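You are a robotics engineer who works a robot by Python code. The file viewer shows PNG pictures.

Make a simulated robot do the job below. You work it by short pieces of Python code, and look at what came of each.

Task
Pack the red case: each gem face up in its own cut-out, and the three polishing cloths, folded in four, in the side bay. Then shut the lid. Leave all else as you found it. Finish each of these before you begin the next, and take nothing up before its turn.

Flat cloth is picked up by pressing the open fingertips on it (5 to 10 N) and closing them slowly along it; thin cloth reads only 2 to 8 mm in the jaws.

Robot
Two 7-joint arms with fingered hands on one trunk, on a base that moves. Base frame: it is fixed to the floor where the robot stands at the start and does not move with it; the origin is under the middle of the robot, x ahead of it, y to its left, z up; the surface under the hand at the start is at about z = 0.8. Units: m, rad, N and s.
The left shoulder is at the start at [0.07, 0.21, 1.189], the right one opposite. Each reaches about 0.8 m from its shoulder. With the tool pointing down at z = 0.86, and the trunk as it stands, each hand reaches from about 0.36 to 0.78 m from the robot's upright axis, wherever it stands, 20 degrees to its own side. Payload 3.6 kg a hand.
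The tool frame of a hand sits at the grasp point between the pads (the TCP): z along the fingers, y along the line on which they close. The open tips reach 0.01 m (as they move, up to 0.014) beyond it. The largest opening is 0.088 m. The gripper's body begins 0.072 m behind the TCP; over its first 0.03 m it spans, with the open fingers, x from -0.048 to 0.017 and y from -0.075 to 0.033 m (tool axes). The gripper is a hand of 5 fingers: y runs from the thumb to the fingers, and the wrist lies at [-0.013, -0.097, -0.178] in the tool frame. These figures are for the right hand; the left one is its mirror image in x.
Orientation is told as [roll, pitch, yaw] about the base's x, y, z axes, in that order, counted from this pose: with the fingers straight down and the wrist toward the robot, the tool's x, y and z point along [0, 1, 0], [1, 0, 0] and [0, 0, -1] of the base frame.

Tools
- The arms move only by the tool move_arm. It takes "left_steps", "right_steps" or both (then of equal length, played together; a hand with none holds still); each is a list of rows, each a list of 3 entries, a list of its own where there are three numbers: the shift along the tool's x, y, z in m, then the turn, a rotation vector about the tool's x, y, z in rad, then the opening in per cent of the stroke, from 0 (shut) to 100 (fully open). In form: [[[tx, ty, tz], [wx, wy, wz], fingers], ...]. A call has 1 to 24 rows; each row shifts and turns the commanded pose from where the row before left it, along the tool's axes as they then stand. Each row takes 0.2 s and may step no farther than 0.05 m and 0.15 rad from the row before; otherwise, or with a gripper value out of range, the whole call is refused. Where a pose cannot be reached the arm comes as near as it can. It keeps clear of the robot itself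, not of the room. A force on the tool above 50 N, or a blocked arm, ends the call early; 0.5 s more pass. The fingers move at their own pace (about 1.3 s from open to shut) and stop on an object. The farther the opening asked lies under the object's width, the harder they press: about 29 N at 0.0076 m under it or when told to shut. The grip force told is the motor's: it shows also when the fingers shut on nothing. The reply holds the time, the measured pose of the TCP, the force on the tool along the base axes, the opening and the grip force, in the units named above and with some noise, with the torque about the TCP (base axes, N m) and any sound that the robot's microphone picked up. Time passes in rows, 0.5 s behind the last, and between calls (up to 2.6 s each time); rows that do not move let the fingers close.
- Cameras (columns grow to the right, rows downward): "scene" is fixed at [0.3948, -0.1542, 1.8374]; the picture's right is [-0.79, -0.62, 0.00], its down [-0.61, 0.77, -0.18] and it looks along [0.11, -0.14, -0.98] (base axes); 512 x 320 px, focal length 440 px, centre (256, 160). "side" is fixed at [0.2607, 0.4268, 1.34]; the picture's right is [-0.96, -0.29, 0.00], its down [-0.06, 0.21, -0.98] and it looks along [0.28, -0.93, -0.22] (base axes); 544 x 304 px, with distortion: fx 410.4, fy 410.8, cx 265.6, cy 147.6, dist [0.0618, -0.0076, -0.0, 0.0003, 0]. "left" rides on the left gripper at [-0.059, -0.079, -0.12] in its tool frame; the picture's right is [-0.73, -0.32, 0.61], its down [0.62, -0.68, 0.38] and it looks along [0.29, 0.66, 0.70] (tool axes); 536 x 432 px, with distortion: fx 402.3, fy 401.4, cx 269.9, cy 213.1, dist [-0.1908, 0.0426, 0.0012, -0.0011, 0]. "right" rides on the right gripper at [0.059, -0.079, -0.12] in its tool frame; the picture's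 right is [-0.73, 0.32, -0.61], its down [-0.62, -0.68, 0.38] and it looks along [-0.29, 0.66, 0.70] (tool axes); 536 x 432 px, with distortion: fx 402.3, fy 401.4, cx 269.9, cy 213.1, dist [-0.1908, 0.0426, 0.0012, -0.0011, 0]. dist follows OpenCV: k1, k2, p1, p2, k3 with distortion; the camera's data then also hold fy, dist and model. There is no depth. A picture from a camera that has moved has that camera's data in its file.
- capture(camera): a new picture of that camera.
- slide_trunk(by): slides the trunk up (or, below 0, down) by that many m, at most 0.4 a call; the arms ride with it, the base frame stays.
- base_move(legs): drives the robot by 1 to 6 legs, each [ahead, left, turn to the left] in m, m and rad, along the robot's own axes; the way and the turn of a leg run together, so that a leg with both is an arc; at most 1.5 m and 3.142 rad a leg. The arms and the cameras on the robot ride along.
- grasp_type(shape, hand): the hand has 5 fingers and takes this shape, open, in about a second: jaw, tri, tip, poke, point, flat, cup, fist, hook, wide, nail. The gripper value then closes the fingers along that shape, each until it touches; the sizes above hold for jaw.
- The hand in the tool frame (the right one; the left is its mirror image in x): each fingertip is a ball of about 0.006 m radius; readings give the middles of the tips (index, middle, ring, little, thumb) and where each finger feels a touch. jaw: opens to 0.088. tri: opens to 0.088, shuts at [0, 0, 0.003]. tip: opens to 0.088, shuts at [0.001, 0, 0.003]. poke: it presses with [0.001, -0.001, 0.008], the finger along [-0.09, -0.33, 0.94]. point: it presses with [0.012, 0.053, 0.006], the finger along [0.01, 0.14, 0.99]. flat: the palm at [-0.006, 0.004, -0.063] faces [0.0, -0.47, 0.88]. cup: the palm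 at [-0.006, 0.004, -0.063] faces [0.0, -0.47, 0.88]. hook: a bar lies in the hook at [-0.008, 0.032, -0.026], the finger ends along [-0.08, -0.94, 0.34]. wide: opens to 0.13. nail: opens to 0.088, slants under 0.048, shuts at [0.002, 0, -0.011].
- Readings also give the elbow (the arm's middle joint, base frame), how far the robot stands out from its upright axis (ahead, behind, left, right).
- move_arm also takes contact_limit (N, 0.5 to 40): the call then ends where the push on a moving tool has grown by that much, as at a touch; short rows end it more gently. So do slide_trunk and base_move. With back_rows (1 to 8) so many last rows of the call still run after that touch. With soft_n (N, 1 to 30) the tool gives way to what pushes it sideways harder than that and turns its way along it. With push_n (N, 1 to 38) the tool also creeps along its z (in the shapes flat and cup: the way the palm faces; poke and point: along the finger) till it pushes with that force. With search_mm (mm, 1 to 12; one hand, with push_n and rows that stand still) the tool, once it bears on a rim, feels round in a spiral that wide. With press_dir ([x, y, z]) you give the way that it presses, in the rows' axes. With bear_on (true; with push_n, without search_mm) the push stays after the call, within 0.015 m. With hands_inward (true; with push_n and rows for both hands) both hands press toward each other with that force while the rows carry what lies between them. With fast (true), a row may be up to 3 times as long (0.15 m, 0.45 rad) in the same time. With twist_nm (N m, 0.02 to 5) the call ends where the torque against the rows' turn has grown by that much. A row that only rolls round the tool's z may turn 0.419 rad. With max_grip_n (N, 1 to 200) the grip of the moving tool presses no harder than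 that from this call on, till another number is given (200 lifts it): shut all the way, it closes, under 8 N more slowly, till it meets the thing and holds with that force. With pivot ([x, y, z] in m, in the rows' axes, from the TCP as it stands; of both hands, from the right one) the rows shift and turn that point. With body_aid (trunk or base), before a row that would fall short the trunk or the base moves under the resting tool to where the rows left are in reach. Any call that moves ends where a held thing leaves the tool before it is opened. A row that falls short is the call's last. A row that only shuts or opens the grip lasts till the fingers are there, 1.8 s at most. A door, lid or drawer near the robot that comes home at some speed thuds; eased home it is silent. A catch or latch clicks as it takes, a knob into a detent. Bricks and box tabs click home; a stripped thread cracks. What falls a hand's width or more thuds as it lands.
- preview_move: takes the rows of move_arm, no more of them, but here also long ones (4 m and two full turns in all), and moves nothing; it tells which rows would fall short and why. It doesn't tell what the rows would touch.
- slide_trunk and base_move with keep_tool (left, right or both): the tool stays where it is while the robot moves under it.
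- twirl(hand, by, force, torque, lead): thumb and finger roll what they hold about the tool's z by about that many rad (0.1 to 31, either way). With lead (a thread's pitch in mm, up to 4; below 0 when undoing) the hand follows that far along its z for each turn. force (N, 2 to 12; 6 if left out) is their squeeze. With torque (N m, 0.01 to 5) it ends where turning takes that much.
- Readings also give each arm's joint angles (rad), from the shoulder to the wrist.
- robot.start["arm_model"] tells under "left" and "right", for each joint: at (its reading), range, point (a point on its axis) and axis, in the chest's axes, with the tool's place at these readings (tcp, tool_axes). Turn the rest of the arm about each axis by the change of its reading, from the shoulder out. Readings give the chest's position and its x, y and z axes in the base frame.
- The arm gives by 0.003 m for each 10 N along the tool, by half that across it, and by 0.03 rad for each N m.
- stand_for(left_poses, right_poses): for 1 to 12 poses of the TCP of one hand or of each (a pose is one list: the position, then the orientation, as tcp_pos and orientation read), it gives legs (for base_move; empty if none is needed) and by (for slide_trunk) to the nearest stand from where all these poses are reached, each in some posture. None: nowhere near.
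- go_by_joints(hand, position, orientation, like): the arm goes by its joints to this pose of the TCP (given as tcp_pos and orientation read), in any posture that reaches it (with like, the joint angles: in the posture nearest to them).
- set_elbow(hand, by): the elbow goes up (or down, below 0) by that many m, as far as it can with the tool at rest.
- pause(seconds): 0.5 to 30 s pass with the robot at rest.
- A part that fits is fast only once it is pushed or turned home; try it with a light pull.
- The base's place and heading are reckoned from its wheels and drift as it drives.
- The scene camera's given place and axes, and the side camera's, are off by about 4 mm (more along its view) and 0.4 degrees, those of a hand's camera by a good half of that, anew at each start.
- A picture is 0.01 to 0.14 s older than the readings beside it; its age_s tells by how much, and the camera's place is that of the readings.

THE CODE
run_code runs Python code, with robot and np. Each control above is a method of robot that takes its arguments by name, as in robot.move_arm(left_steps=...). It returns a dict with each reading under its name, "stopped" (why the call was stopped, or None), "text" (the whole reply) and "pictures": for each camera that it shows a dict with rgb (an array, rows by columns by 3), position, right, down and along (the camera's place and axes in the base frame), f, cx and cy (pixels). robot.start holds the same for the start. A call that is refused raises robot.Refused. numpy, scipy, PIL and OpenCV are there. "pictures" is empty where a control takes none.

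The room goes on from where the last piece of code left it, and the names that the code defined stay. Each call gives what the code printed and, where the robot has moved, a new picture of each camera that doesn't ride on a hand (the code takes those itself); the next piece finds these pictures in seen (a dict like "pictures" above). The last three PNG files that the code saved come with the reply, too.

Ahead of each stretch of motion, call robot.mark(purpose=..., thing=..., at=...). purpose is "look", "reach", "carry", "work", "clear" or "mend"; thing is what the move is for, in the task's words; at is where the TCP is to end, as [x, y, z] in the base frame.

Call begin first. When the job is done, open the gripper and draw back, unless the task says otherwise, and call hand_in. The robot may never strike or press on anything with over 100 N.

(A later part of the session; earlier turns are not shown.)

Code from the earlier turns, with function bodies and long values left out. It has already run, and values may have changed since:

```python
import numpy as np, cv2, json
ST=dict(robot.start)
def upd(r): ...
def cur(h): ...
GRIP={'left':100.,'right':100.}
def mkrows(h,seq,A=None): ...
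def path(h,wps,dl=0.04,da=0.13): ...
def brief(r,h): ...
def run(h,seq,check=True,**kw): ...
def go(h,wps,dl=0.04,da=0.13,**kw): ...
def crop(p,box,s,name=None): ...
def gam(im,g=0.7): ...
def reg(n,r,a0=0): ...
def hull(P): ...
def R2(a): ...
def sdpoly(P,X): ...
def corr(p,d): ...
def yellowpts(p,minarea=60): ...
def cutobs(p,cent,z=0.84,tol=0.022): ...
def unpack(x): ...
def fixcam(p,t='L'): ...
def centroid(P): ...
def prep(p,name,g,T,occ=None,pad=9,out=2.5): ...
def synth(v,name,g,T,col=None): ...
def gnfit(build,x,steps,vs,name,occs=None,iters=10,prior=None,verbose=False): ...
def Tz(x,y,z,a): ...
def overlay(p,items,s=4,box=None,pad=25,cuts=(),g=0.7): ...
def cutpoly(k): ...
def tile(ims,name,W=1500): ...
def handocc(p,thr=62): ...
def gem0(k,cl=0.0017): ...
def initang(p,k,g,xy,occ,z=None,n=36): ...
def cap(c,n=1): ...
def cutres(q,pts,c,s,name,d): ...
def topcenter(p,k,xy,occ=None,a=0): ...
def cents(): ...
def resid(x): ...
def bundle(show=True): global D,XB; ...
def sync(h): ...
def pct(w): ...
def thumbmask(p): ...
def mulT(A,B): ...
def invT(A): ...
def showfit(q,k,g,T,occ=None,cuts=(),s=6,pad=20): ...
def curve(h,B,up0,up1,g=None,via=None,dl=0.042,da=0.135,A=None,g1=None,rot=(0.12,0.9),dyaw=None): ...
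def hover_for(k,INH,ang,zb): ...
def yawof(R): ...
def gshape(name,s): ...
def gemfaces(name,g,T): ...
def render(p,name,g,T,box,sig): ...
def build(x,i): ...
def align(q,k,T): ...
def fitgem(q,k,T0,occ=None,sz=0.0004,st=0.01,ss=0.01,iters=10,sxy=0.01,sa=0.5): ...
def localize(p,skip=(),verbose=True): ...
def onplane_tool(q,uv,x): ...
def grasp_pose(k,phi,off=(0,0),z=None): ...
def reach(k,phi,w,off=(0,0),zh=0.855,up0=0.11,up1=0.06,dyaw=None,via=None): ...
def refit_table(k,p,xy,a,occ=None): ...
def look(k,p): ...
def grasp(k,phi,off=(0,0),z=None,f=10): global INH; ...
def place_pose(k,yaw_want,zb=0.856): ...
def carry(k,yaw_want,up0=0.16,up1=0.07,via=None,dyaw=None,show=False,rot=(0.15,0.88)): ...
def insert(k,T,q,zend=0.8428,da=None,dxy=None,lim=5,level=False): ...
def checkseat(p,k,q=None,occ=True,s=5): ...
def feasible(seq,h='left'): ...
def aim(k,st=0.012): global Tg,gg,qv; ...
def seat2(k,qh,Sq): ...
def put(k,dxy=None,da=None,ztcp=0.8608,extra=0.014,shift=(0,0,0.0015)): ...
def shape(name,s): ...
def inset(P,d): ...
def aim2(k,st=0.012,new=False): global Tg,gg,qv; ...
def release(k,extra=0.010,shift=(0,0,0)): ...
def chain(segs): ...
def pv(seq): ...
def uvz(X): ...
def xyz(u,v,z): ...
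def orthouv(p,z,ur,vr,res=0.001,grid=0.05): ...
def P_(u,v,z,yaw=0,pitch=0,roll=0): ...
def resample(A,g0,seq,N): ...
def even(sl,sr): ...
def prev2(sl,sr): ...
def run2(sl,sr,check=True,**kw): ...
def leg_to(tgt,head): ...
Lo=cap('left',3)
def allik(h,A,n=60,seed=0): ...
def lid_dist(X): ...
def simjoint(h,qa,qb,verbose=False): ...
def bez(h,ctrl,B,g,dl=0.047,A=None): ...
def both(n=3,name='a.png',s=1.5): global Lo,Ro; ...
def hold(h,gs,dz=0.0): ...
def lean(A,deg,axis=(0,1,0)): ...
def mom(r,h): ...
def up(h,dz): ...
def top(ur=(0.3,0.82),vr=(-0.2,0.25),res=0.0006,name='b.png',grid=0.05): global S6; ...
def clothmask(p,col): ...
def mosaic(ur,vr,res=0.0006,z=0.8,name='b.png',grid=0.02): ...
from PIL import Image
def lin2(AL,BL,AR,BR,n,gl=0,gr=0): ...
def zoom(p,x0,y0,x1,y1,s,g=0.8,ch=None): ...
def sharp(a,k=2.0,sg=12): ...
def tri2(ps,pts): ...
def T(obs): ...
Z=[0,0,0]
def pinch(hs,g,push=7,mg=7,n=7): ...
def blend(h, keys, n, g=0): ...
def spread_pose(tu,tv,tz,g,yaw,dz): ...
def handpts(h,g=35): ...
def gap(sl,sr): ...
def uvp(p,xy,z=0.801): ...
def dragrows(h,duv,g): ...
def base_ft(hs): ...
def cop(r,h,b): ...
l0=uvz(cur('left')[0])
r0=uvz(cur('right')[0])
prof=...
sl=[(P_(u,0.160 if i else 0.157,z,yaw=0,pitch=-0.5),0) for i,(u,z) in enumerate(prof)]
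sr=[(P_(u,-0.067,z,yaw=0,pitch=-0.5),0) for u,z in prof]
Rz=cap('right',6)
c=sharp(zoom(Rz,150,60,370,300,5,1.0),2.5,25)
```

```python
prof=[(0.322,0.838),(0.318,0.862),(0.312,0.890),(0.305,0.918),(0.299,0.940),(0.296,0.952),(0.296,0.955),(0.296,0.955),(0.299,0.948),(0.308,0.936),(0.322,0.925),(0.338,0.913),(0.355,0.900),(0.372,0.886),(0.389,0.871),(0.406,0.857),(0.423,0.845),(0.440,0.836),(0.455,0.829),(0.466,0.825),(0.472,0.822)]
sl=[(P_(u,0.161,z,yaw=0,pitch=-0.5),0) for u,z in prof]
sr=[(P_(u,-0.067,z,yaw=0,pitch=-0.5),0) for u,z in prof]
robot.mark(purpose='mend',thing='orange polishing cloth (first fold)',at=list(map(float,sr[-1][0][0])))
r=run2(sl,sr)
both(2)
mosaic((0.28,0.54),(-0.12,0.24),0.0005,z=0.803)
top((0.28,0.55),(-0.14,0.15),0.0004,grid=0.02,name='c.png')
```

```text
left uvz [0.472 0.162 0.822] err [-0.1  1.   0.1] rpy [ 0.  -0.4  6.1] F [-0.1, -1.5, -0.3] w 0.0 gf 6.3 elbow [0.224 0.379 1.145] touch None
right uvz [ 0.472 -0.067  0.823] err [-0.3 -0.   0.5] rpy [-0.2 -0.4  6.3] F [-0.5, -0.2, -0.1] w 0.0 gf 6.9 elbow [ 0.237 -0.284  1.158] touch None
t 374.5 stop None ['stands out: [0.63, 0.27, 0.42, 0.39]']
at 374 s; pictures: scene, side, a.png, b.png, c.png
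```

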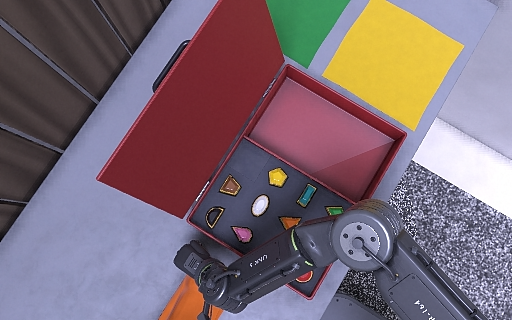

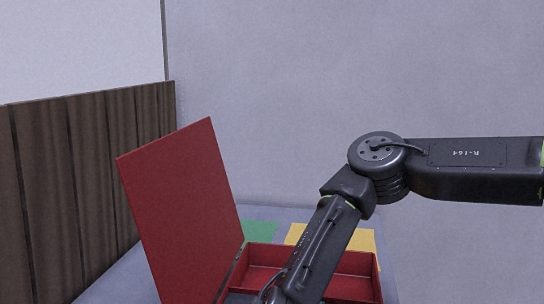

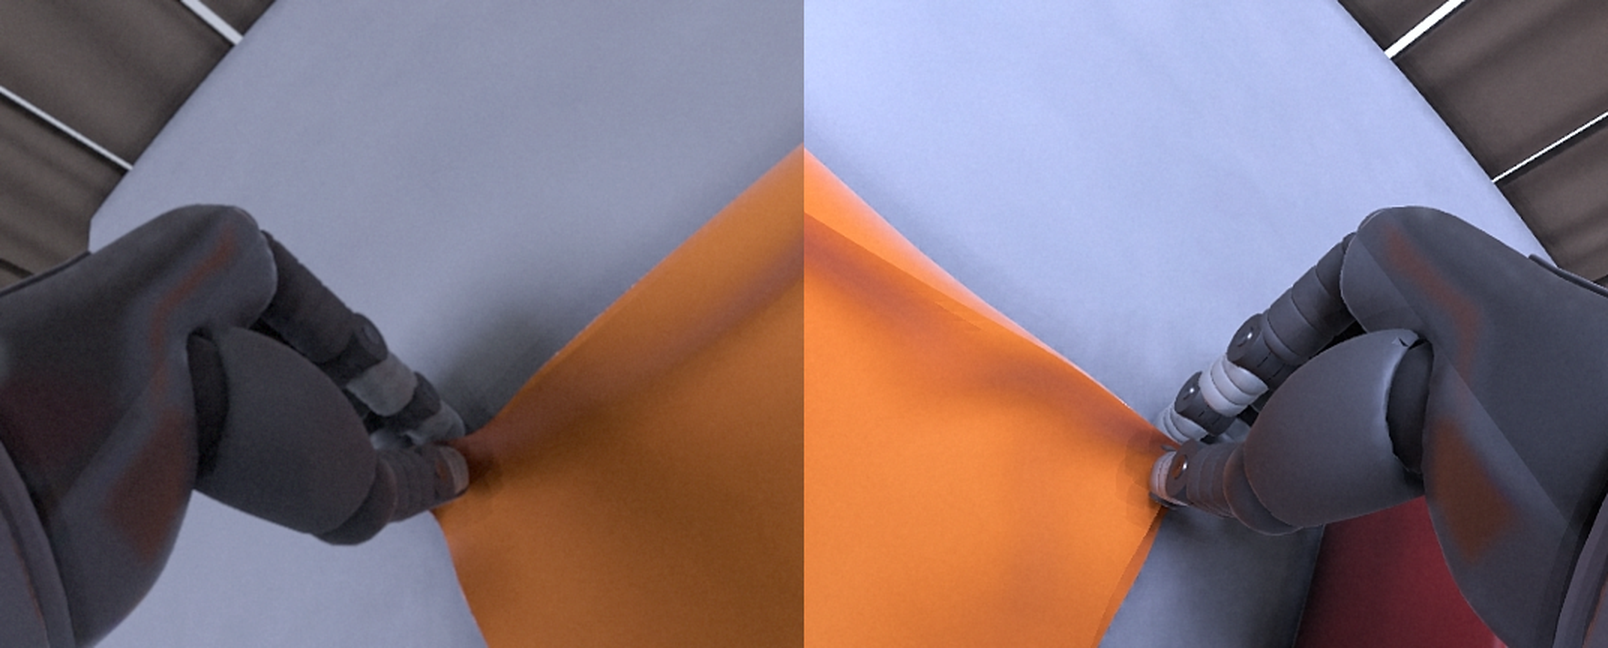

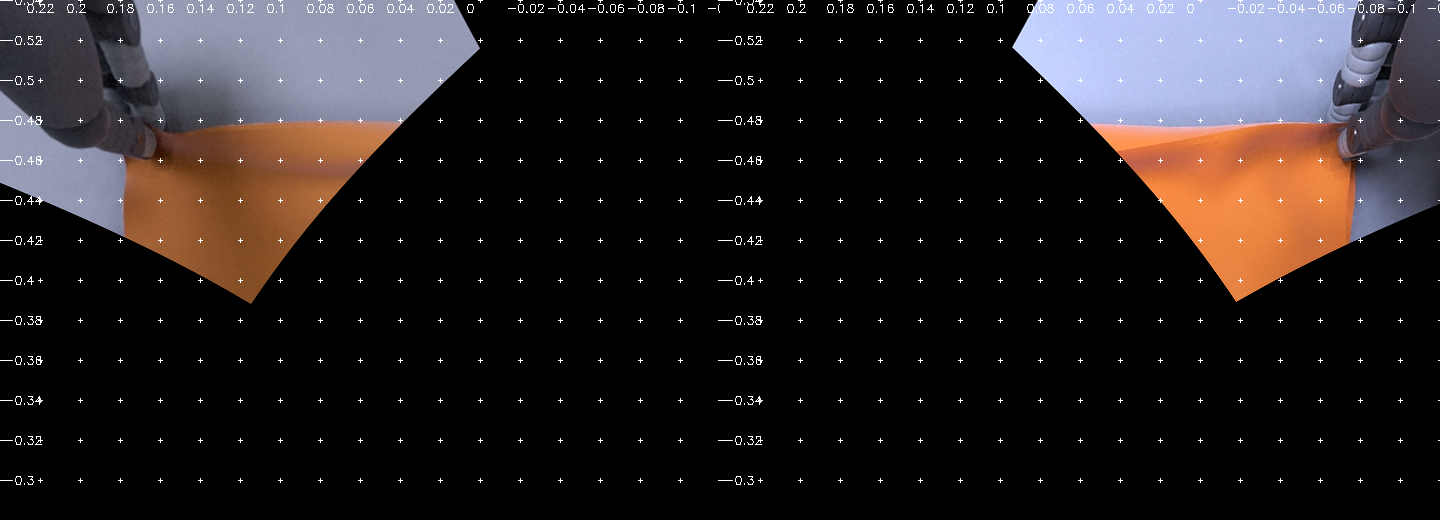

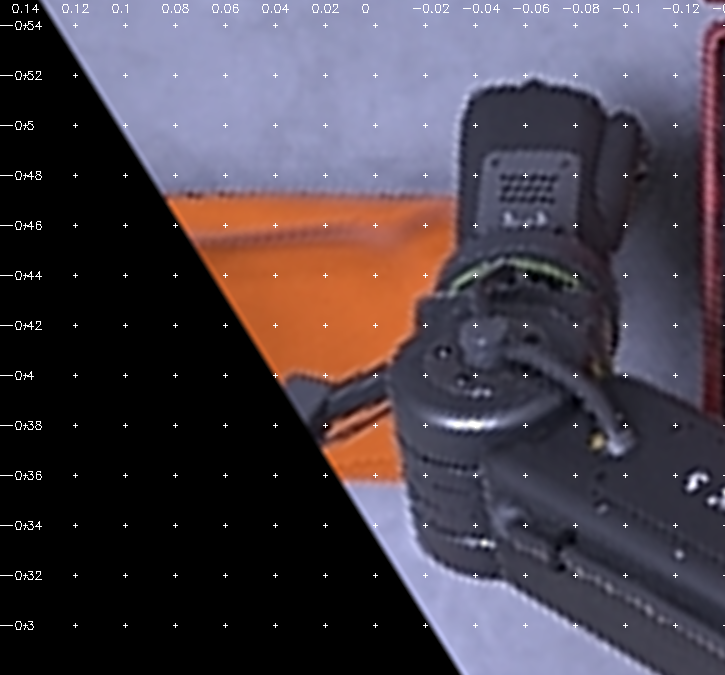

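```python
prof=[(0.476,0.819,0),(0.486,0.818,35),(0.497,0.818,35),(0.507,0.818,35),(0.514,0.821,35),(0.516,0.838,35)]
sl=[(P_(u,0.161,z,yaw=0,pitch=-0.5),g) for u,z,g in prof]
sr=[(P_(u,-0.067,z,yaw=0,pitch=-0.5),g) for u,z,g in prof]
sl+=blend('left',[(0,0.516,0.161,0.838,0,-0.5),(0.3,0.495,0.165,0.872,-15,-0.5),(1,0.40,0.175,0.895,-62,-0.5)],9,50)
sr+=blend('right',[(0,0.516,-0.067,0.838,0,-0.5),(0.3,0.505,-0.066,0.875,15,-0.5),(1,0.46,-0.06,0.90,60,-0.5)],9,50)
print(gap(sl,sr))
robot.mark(purpose='clear',thing='orange polishing cloth',at=list(map(float,sr[-1][0][0])))
r=run2(sl,sr)
both(3)
mosaic((0.28,0.54),(-0.12,0.24),0.0005,z=0.803)
```

```text
[0.063 0.063 0.063 0.063 0.063 0.063 0.08  0.098 0.119 0.141 0.157 0.151 0.147 0.145 0.146]
left uvz [0.401 0.176 0.895] err [ 0.7  1.5 -0.1] rpy [  0.1  -0.5 -55.8] F [0.6, 0.4, 0.2] w 0.0423 gf 0.0 elbow [0.173 0.457 1.189] touch None
right uvz [ 0.46 -0.06  0.9 ] err [0.4 0.5 0.4] rpy [-0.2 -0.4 66.3] F [2.3, -0.5, 0.6] w 0.0425 gf 0.0 elbow [ 0.214 -0.334  1.176] touch None
t 378.1 stop None ['stands out: [0.64, 0.27, 0.5, 0.44]']
at 378 s; pictures: scene, side, a.png, b.png
```

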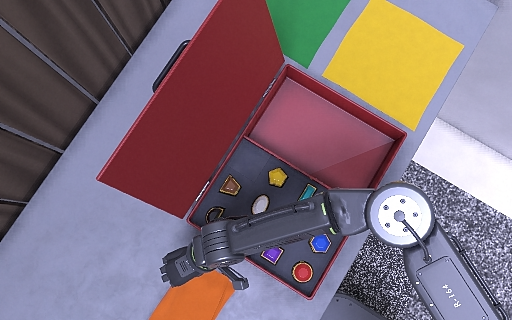

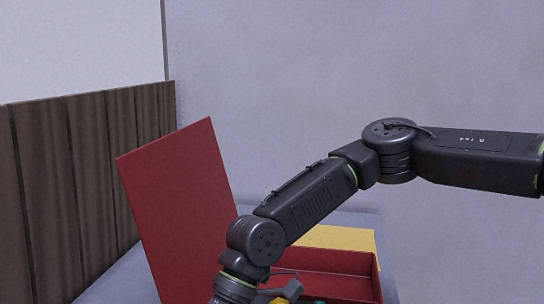

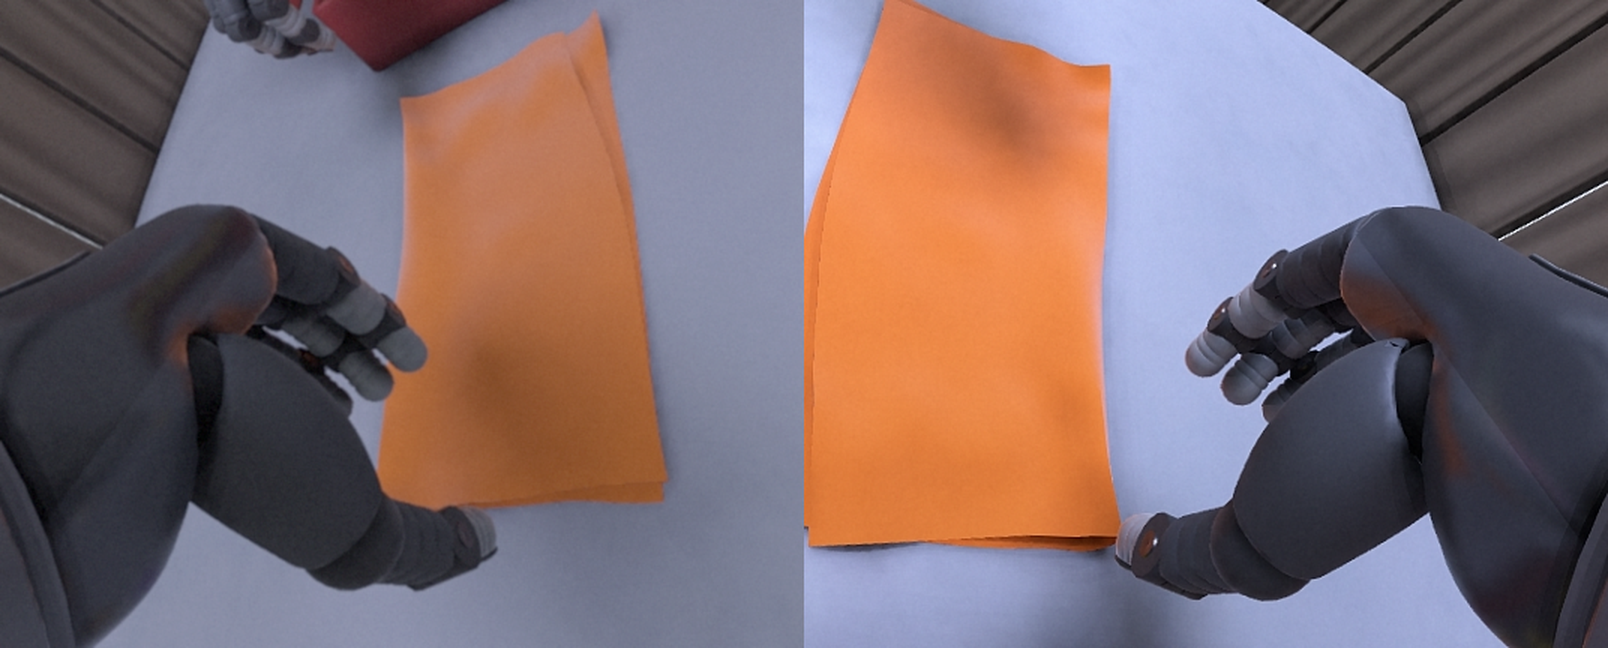

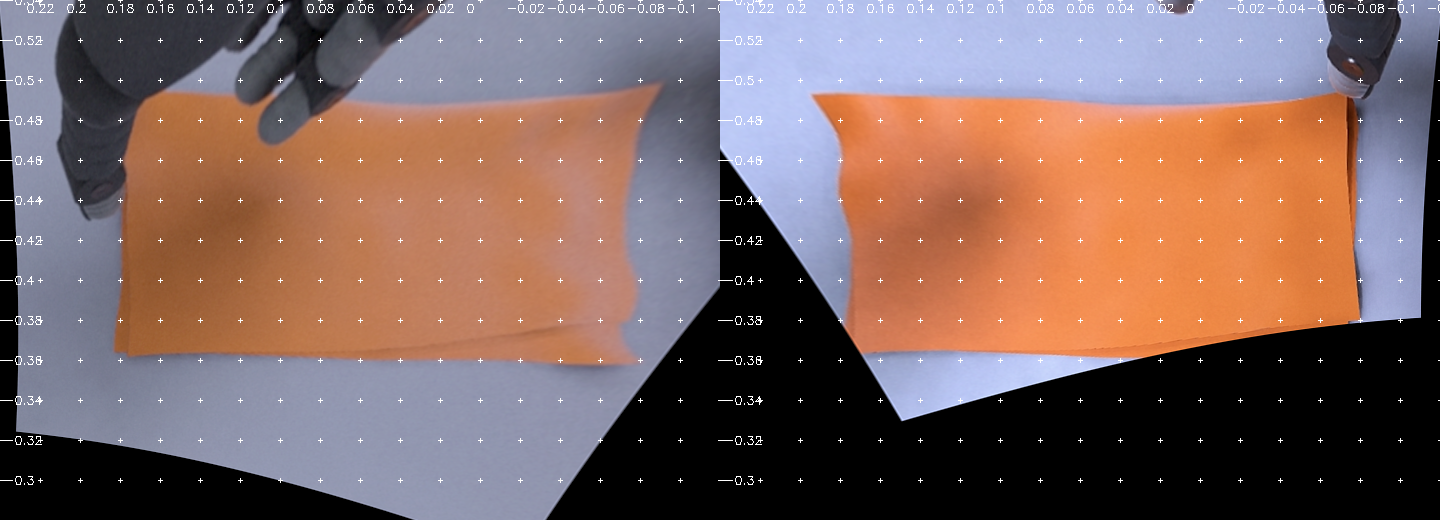

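```python
def level_w(h,off=0.0003):
    A=cur(h); R=pose_from(ST[h+'_tcp_pos'],ST[h+'_orientation']) if False else A[1]
    t=np.array(ST[h+'_fingertips']); hz=t@R[2]
    i=int(np.argmin(hz[:2]))
    return float((off-(hz[4]-hz[i]))/(t[i,1]-t[4,1]))
def pinch2(hs,g,push=10,mg=7,n=8,lev=True):
    kw={}
    for h in hs:
        sync(h); w=level_w(h) if lev else 0.0
        print(h,'level deg',round(np.degrees(w),2))
        kw[h+'_steps']=[[Z,[w,0,0],g]]+[[Z,Z,g]]*4
    r=robot.move_arm(push_n=push,bear_on=True,**kw); upd(r)
    for h in hs:
        sync(h); A=cur(h); t=np.array(r[h+'_fingertips'])
        print(h,'pressed',r['stopped'],uvz(r[h+'_tcp_pos']),r[h+'_force'],'tips z',(t@A[1][2]+r[h+'_tcp_pos'][2]).round(4).tolist(),'y',t[:,1].tolist())
    kw={h+'_steps':[[Z,Z,0]]*n for h in hs}
    r=robot.move_arm(push_n=push,max_grip_n=mg,**kw); upd(r)
    for h in hs:
        sync(h); GRIP[h]=0
        t=np.array(r[h+'_fingertips'])
        print(h,'shut',r['stopped'],uvz(r[h+'_tcp_pos']),r[h+'_force'],r[h+'_grip_width'],r[h+'_gripper_force'],'gaps',np.round(np.linalg.norm(t[:2]-t[4],axis=1),4),t.tolist())
    return r
l0=uvz(cur('left')[0]); r0=uvz(cur('right')[0])
sl=blend('left',[(0,*l0,-62,-0.5),(0.45,0.378,0.115,0.878,-86,-0.5),(0.75,0.374,0.06,0.848,-90,-0.5),(1,0.374,0.051,0.815,-90,-0.5)],10,58)
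sr=blend('right',[(0,*r0,60,-0.5),(0.45,0.468,-0.01,0.882,84,-1),(0.75,0.469,0.042,0.85,90,-1.5),(1,0.469,0.051,0.8155,90,-1.5)],10,58)
print(gap(sl,sr))
robot.mark(purpose='reach',thing='orange polishing cloth (second fold)',at=list(map(float,xyz(0.469,0.051,0.812))))
r=run2(sl,sr)
print(r['left_fingertips'],r['right_fingertips'],np.degrees(level_w('left')),np.degrees(level_w('right')))
both(1)
```

```text
[0.126 0.102 0.074 0.048 0.032 0.026 0.027 0.027 0.027 0.027]
left uvz [0.373 0.052 0.815] err [-0.7  1.3 -0.5] rpy [ -0.2  -0.5 -84. ] F [0.4, 0.0, 0.4] w 0.05 gf 0.1 elbow [0.226 0.362 1.115] touch None
right uvz [0.469 0.051 0.816] err [0.  0.5 0.3] rpy [ 0.  -1.6 96.1] F [2.3, -0.1, 0.9] w 0.0509 gf 0.1 elbow [ 0.239 -0.19   1.084] touch None
t 380.7 stop None ['stands out: [0.65, 0.27, 0.4, 0.29]']
[[-0.0041, 0.0309, 0.0033], [0.0085, 0.0315, 0.0037], [0.0229, 0.0317, -0.0006], [0.0358, 0.0335, -0.0104], [0.0003, -0.0311, 0.0018]] [[0.0048, 0.0322, 0.0043], [-0.0097, 0.03, 0.0027], [-0.0235, 0.032, 0.0001], [-0.036, 0.0344, -0.0102], [0.0002, -0.032, 0.0035]] -0.9787089701779745 1.15812325244414
at 381 s; pictures: scene, side, a.png
```

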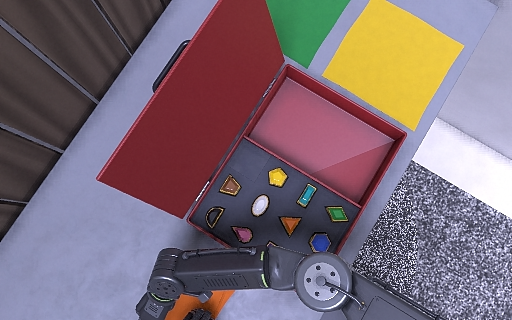

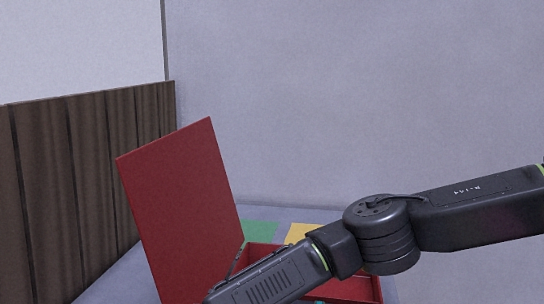

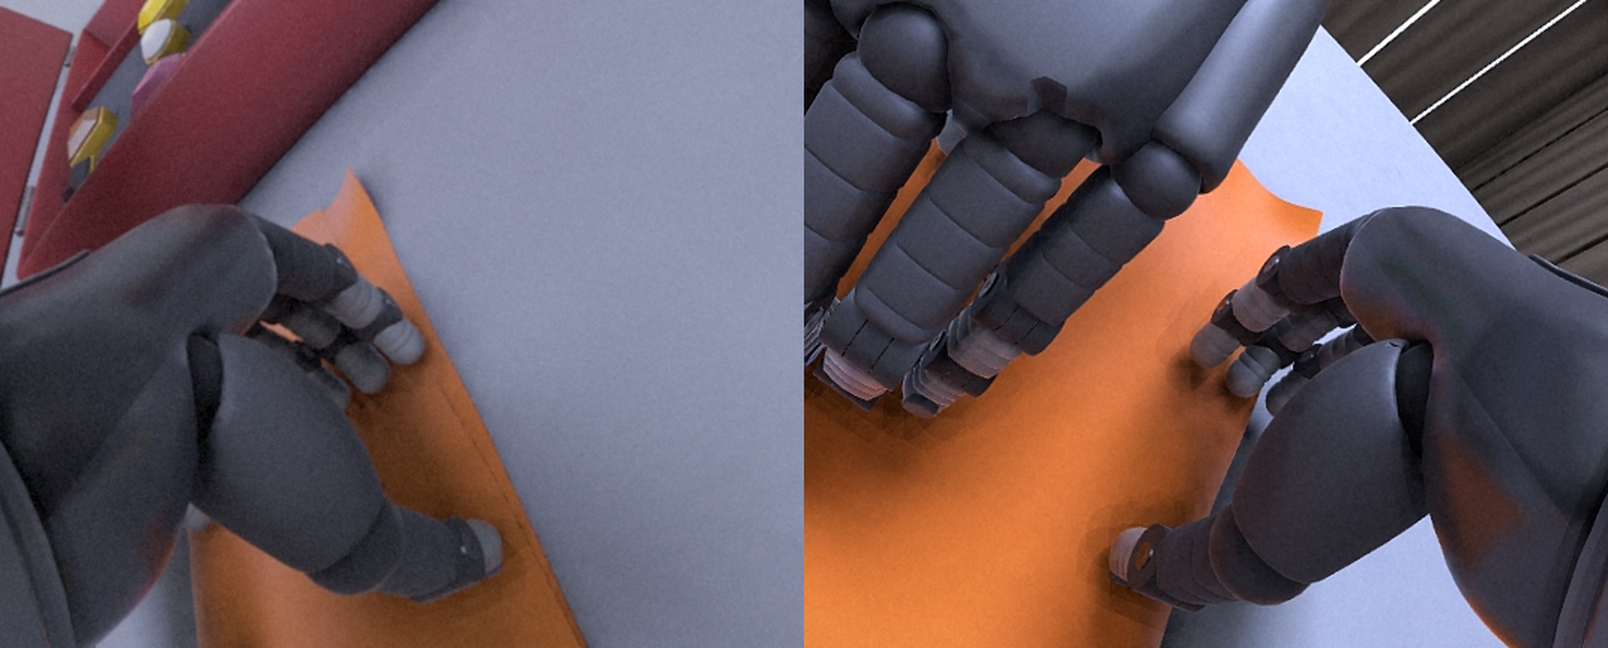

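```python
def pinch3(ws,g,push=10,mg=7,n=8):
    hs=list(ws)
    kw={h+'_steps':[[Z,[float(np.radians(ws[h])),0,0],g]]+[[Z,Z,g]]*4 for h in hs}
    r=robot.move_arm(push_n=push,bear_on=True,**kw); upd(r)
    for h in hs:
        sync(h); A=cur(h); t=np.array(r[h+'_fingertips'])
        print(h,'pressed',r['stopped'],uvz(r[h+'_tcp_pos']),r[h+'_force'],'tips z',(t@A[1][2]+r[h+'_tcp_pos'][2]).round(4).tolist(),'y',t[:,1].tolist())
    kw={h+'_steps':[[Z,Z,0]]*n for h in hs}
    r=robot.move_arm(push_n=push,max_grip_n=mg,**kw); upd(r)
    for h in hs:
        sync(h); GRIP[h]=0
        t=np.array(r[h+'_fingertips'])
        print(h,'shut',r['stopped'],uvz(r[h+'_tcp_pos']),r[h+'_force'],r[h+'_grip_width'],r[h+'_gripper_force'],'gaps',np.round(np.linalg.norm(t[:2]-t[4],axis=1),4),t.tolist())
    return r
r=pinch3({'left':-0.2,'right':1.0},58)
both(2)
c=sharp(zoom(Lo,200,160,440,400,4,0.6),1.0,20); Image.fromarray(c).save('c.png')
```

```text
left pressed None [0.373 0.052 0.811] [0.2, -0.4, 11.5] tips z [0.808, 0.8086, 0.812, 0.8218, 0.8072] y [0.0309, 0.0323, 0.0317, 0.0335, -0.0322]
right pressed None [0.468 0.052 0.811] [2.7, 0.3, 10.6] tips z [0.8066, 0.8082, 0.8108, 0.8211, 0.8085] y [0.0322, 0.03, 0.032, 0.0344, -0.033]
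left shut None [0.373 0.052 0.811] [1.6, -1.4, 8.6] 0.0113 5.1 gaps [0.031 0.033] [[-0.0046, -0.0018, 0.0023], [0.0094, -0.0001, 0.0028], [0.0233, -0.0014, 0.0018], [0.0364, 0.001, -0.0098], [0.0012, -0.0321, 0.0033]]
right shut None [0.468 0.053 0.812] [0.6, 2.5, 12.9] 0.0 3.3 gaps [0.02  0.021] [[0.0057, 0.0029, 0.0042], [-0.0105, 0.002, 0.0041], [-0.0232, -0.0006, 0.0008], [-0.0364, 0.0018, -0.0102], [-0.0002, -0.016, 0.0027]]
at 387 s; pictures: scene, side, a.png, c.png
```

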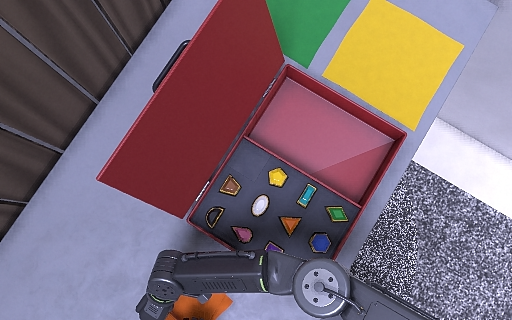

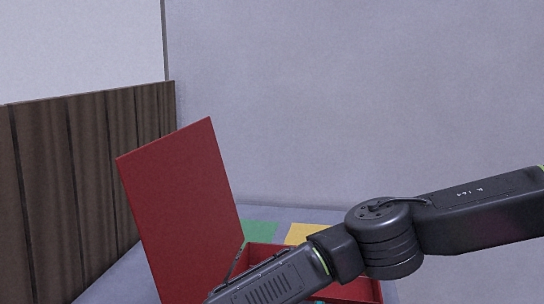

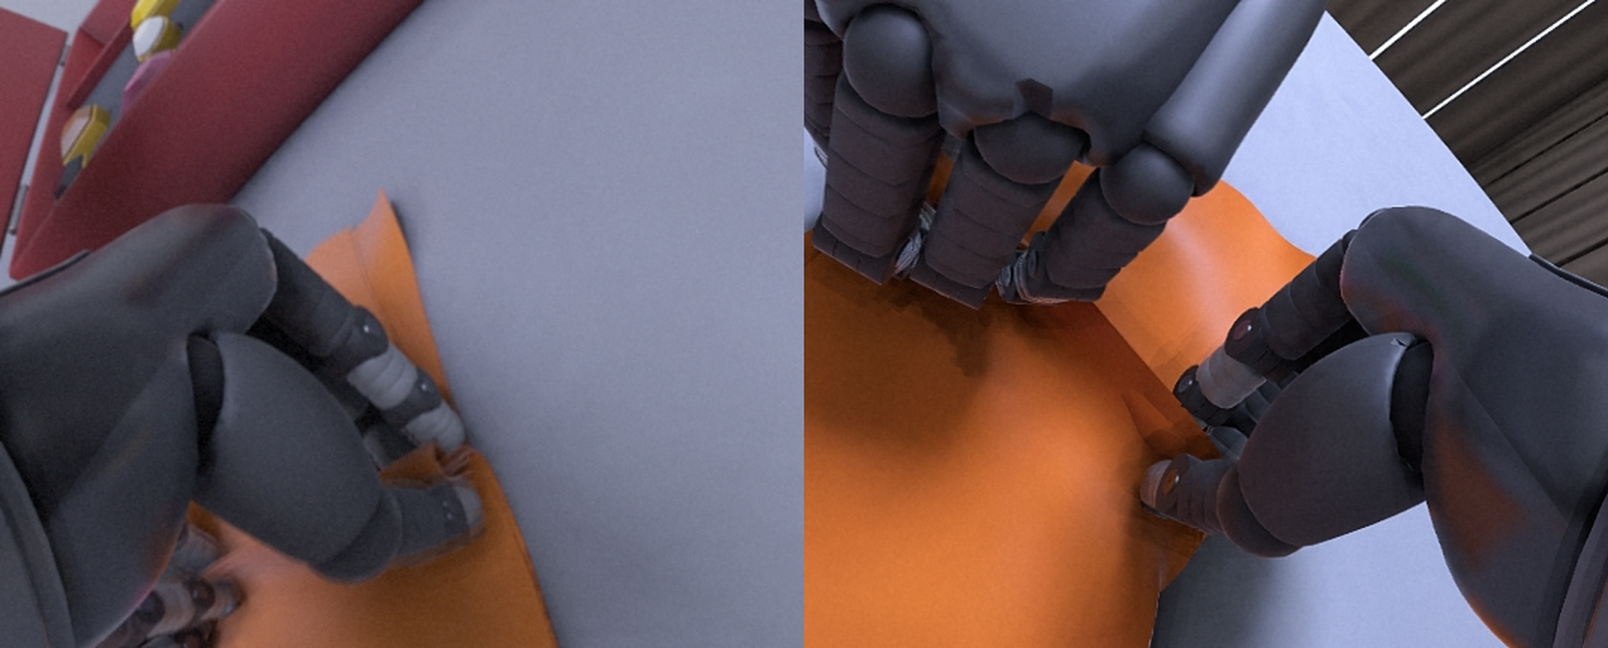

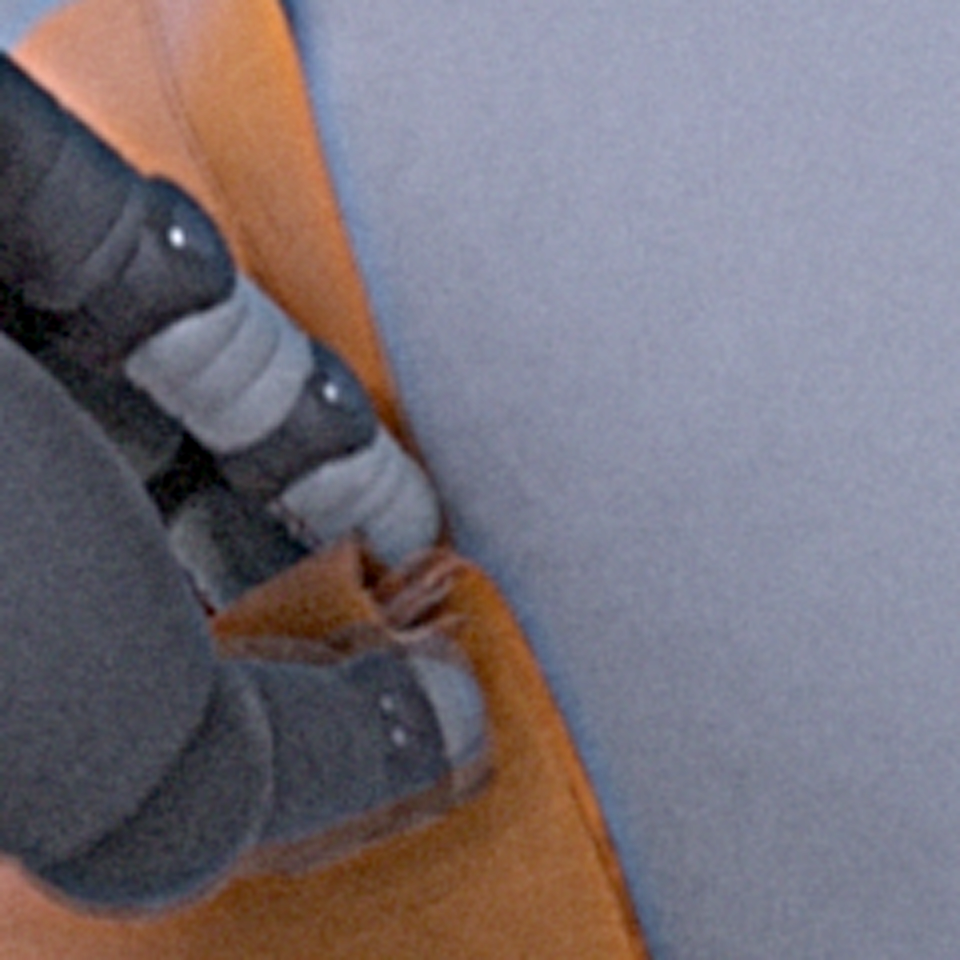

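```python
r=robot.pause(seconds=0.5); upd(r)
for h in ('left','right'): print(h,r[h+'_force'],r[h+'_grip_width'],r[h+'_gripper_force'],r[h+'_fingertips'],uvz(r[h+'_tcp_pos']))
both(2)
c=sharp(zoom(Lo,200,200,400,400,5,0.6),1.0,20); Image.fromarray(c).save('c.png')
```

```text
left [0.1, 0.2, 7.6] 0.0049 7.4 [[-0.0058, -0.002, 0.0021], [0.0102, -0.0007, 0.0027], [0.0232, -0.0008, 0.0008], [0.0357, -0.0005, -0.0101], [0.0003, -0.0187, 0.0019]] [0.373 0.052 0.811]
right [2.2, 1.4, 11.6] 0.0 6.9 [[0.0062, 0.0025, 0.0036], [-0.0091, 0.0011, 0.0041], [-0.0233, -0.0016, 0.001], [-0.0361, -0.0005, -0.0092], [0.0005, -0.0127, 0.0027]] [0.469 0.052 0.812]
at 387 s; pictures: scene, side, a.png, c.png
```

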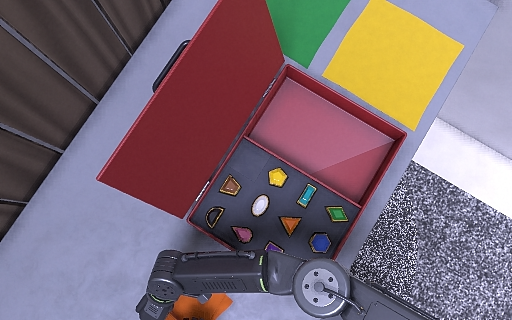

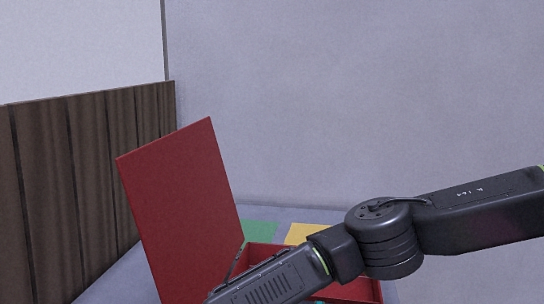

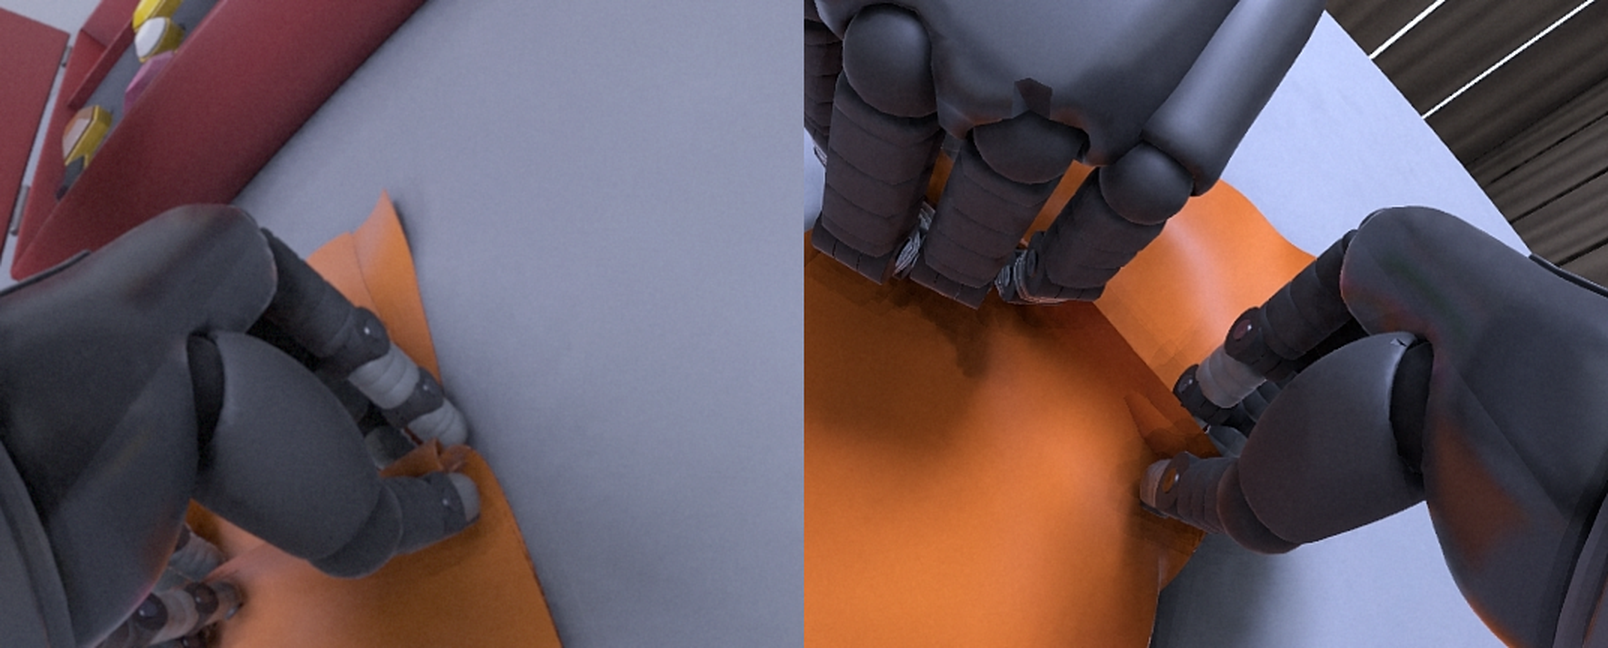

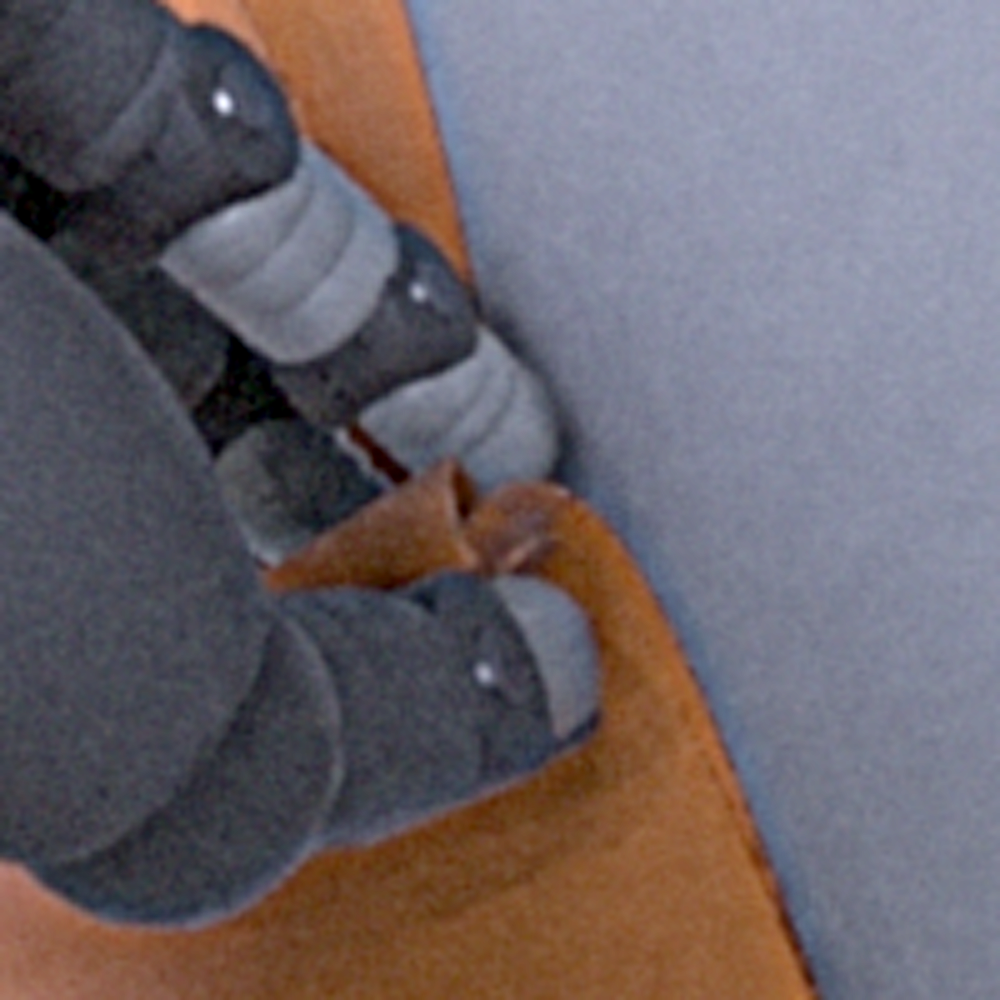

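```python
r=robot.move_arm(left_steps=[[Z,Z,0]]*4,right_steps=[[Z,Z,0]]*4,push_n=6,max_grip_n=12); upd(r)
for h in ('left','right'): sync(h); print(h,r['stopped'],r[h+'_force'],r[h+'_grip_width'],r[h+'_gripper_force'],r[h+'_fingertips'],uvz(r[h+'_tcp_pos']))
both(2)
c=sharp(zoom(Lo,200,200,400,400,5,0.6),1.0,20); Image.fromarray(c).save('c.png')
```

```text
left None [1.4, 0.8, 5.4] 0.0 12.2 [[-0.0044, -0.0028, 0.002], [0.0097, -0.0023, 0.0028], [0.0231, -0.0013, 0.0005], [0.0357, -0.0005, -0.0101], [0.0, -0.0147, 0.0026]] [0.373 0.052 0.811]
right None [1.7, 0.1, 6.6] 0.0 11.9 [[0.0069, 0.0002, 0.0029], [-0.0105, 0.0001, 0.0031], [-0.0233, -0.0016, 0.001], [-0.0361, -0.0005, -0.0092], [0.0, -0.0117, 0.003]] [0.469 0.052 0.812]
at 390 s; pictures: scene, side, a.png, c.png
```

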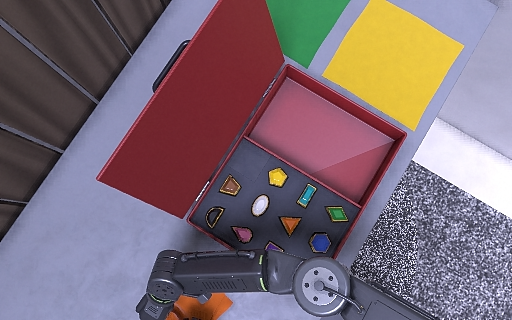

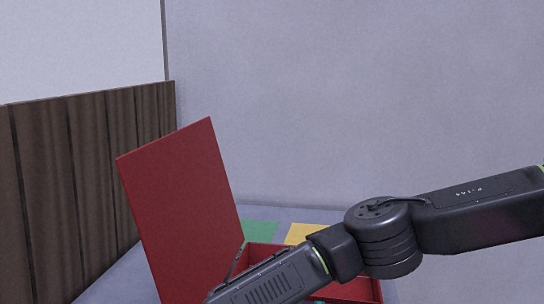

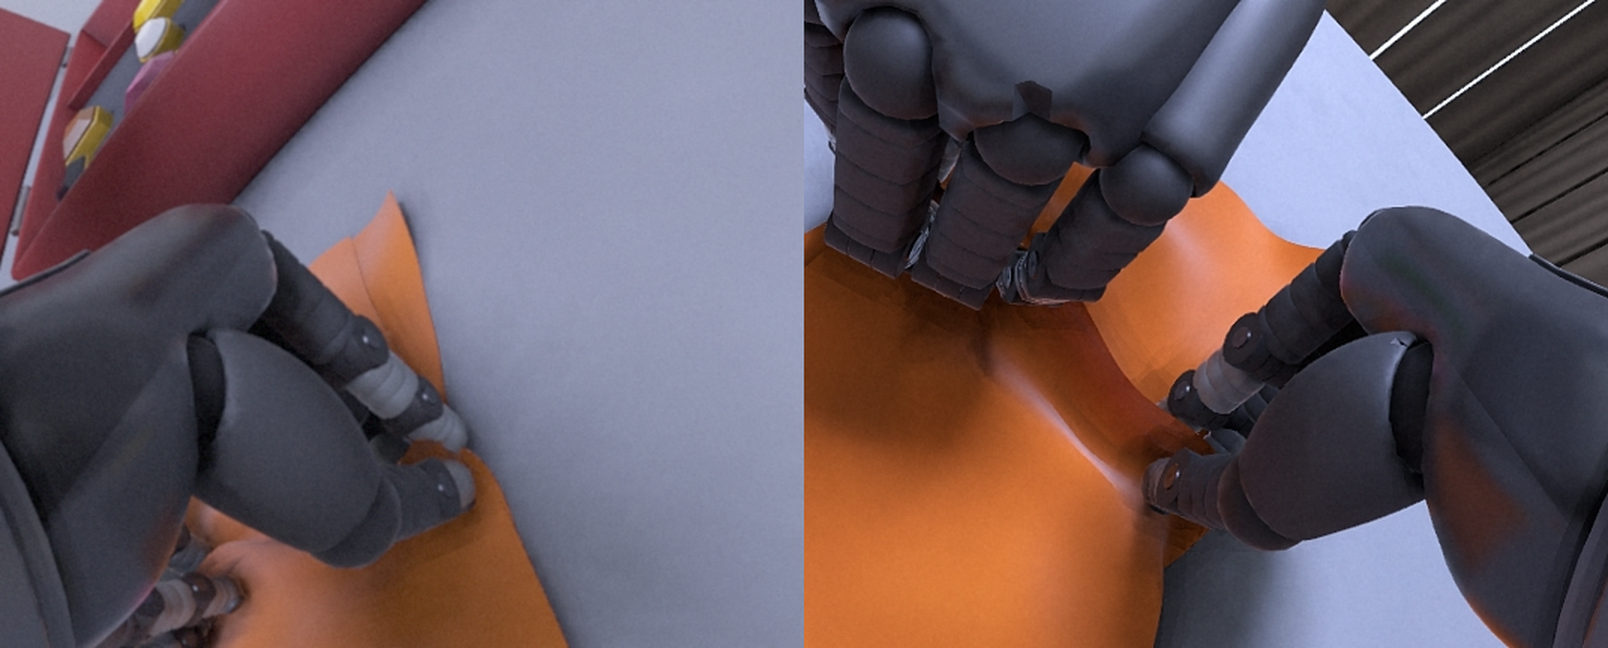

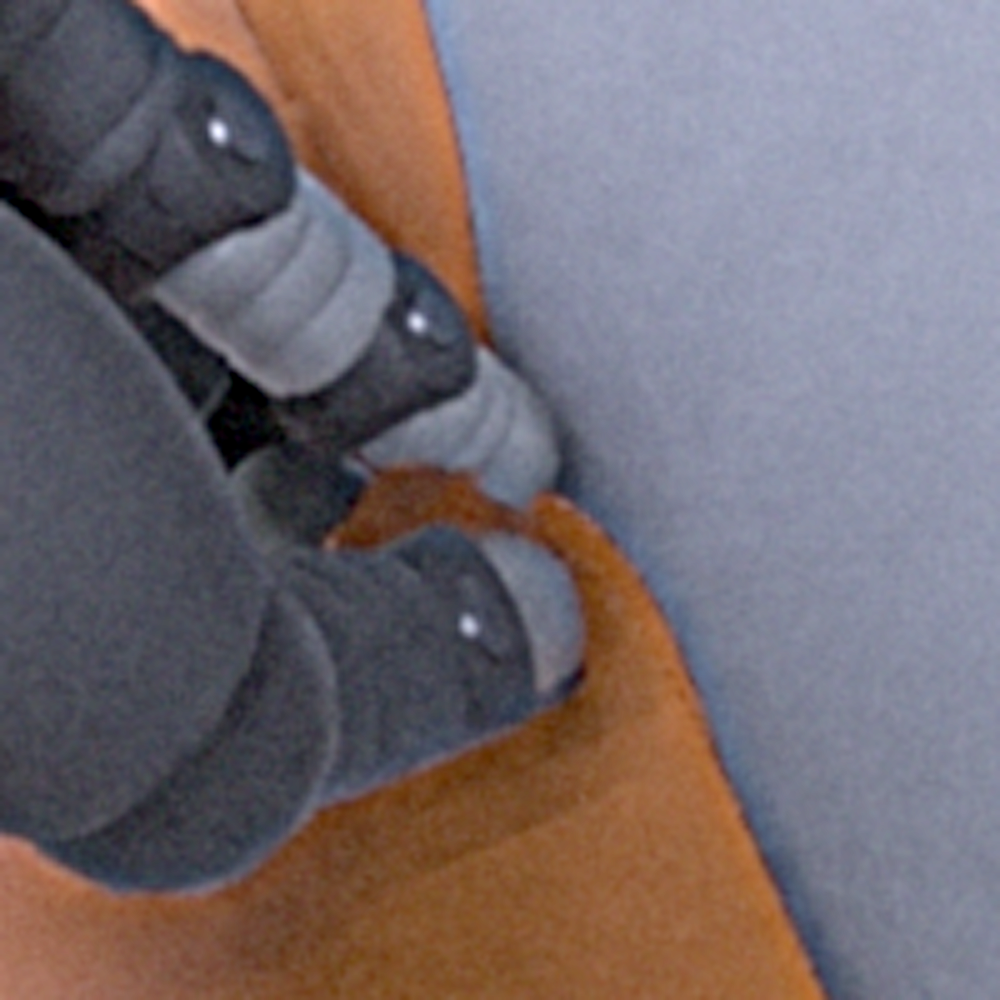

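```python
zs=(0.817,0.824,0.832,0.842,0.853)
sl=[(P_(0.373,0.052,z,yaw=-90,pitch=-0.6),0) for z in zs]
sr=[(P_(0.469,0.052,z,yaw=90,pitch=-0.6),0) for z in zs]
robot.mark(purpose='work',thing='orange polishing cloth (second fold)',at=list(map(float,xyz(0.469,0.052,0.95))))
r=run2(sl,sr)
print(r['left_fingertips'],r['right_fingertips'])
both(2)
c=sharp(zoom(Lo,180,140,440,430,3.5,0.6),1.0,20); Image.fromarray(c).save('c.png')
```

```text
left uvz [0.373 0.053 0.85 ] err [ 0.2  0.7 -2.9] rpy [ -0.2  -0.8 -83.6] F [1.9, 0.0, 0.0] w 0.0 gf 11.7 elbow [0.225 0.372 1.133] touch None
right uvz [0.469 0.051 0.849] err [ 0.2 -1.  -3.7] rpy [ 0.1 -0.6 96.4] F [0.1, 1.2, 0.9] w 0.0 gf 12.0 elbow [ 0.245 -0.204  1.103] touch None
t 391.7 stop None ['stands out: [0.65, 0.27, 0.41, 0.3]']
[[-0.0044, -0.0028, 0.002], [0.0096, -0.0023, 0.0032], [0.0231, -0.0013, 0.0005], [0.0357, -0.0005, -0.0101], [0.0, -0.0147, 0.0026]] [[0.0022, 0.0016, 0.0029], [-0.0092, 0.0004, 0.003], [-0.0233, -0.0016, 0.001], [-0.0361, -0.0005, -0.0092], [-0.001, -0.0118, 0.0032]]
at 392 s; pictures: scene, side, a.png, c.png
```

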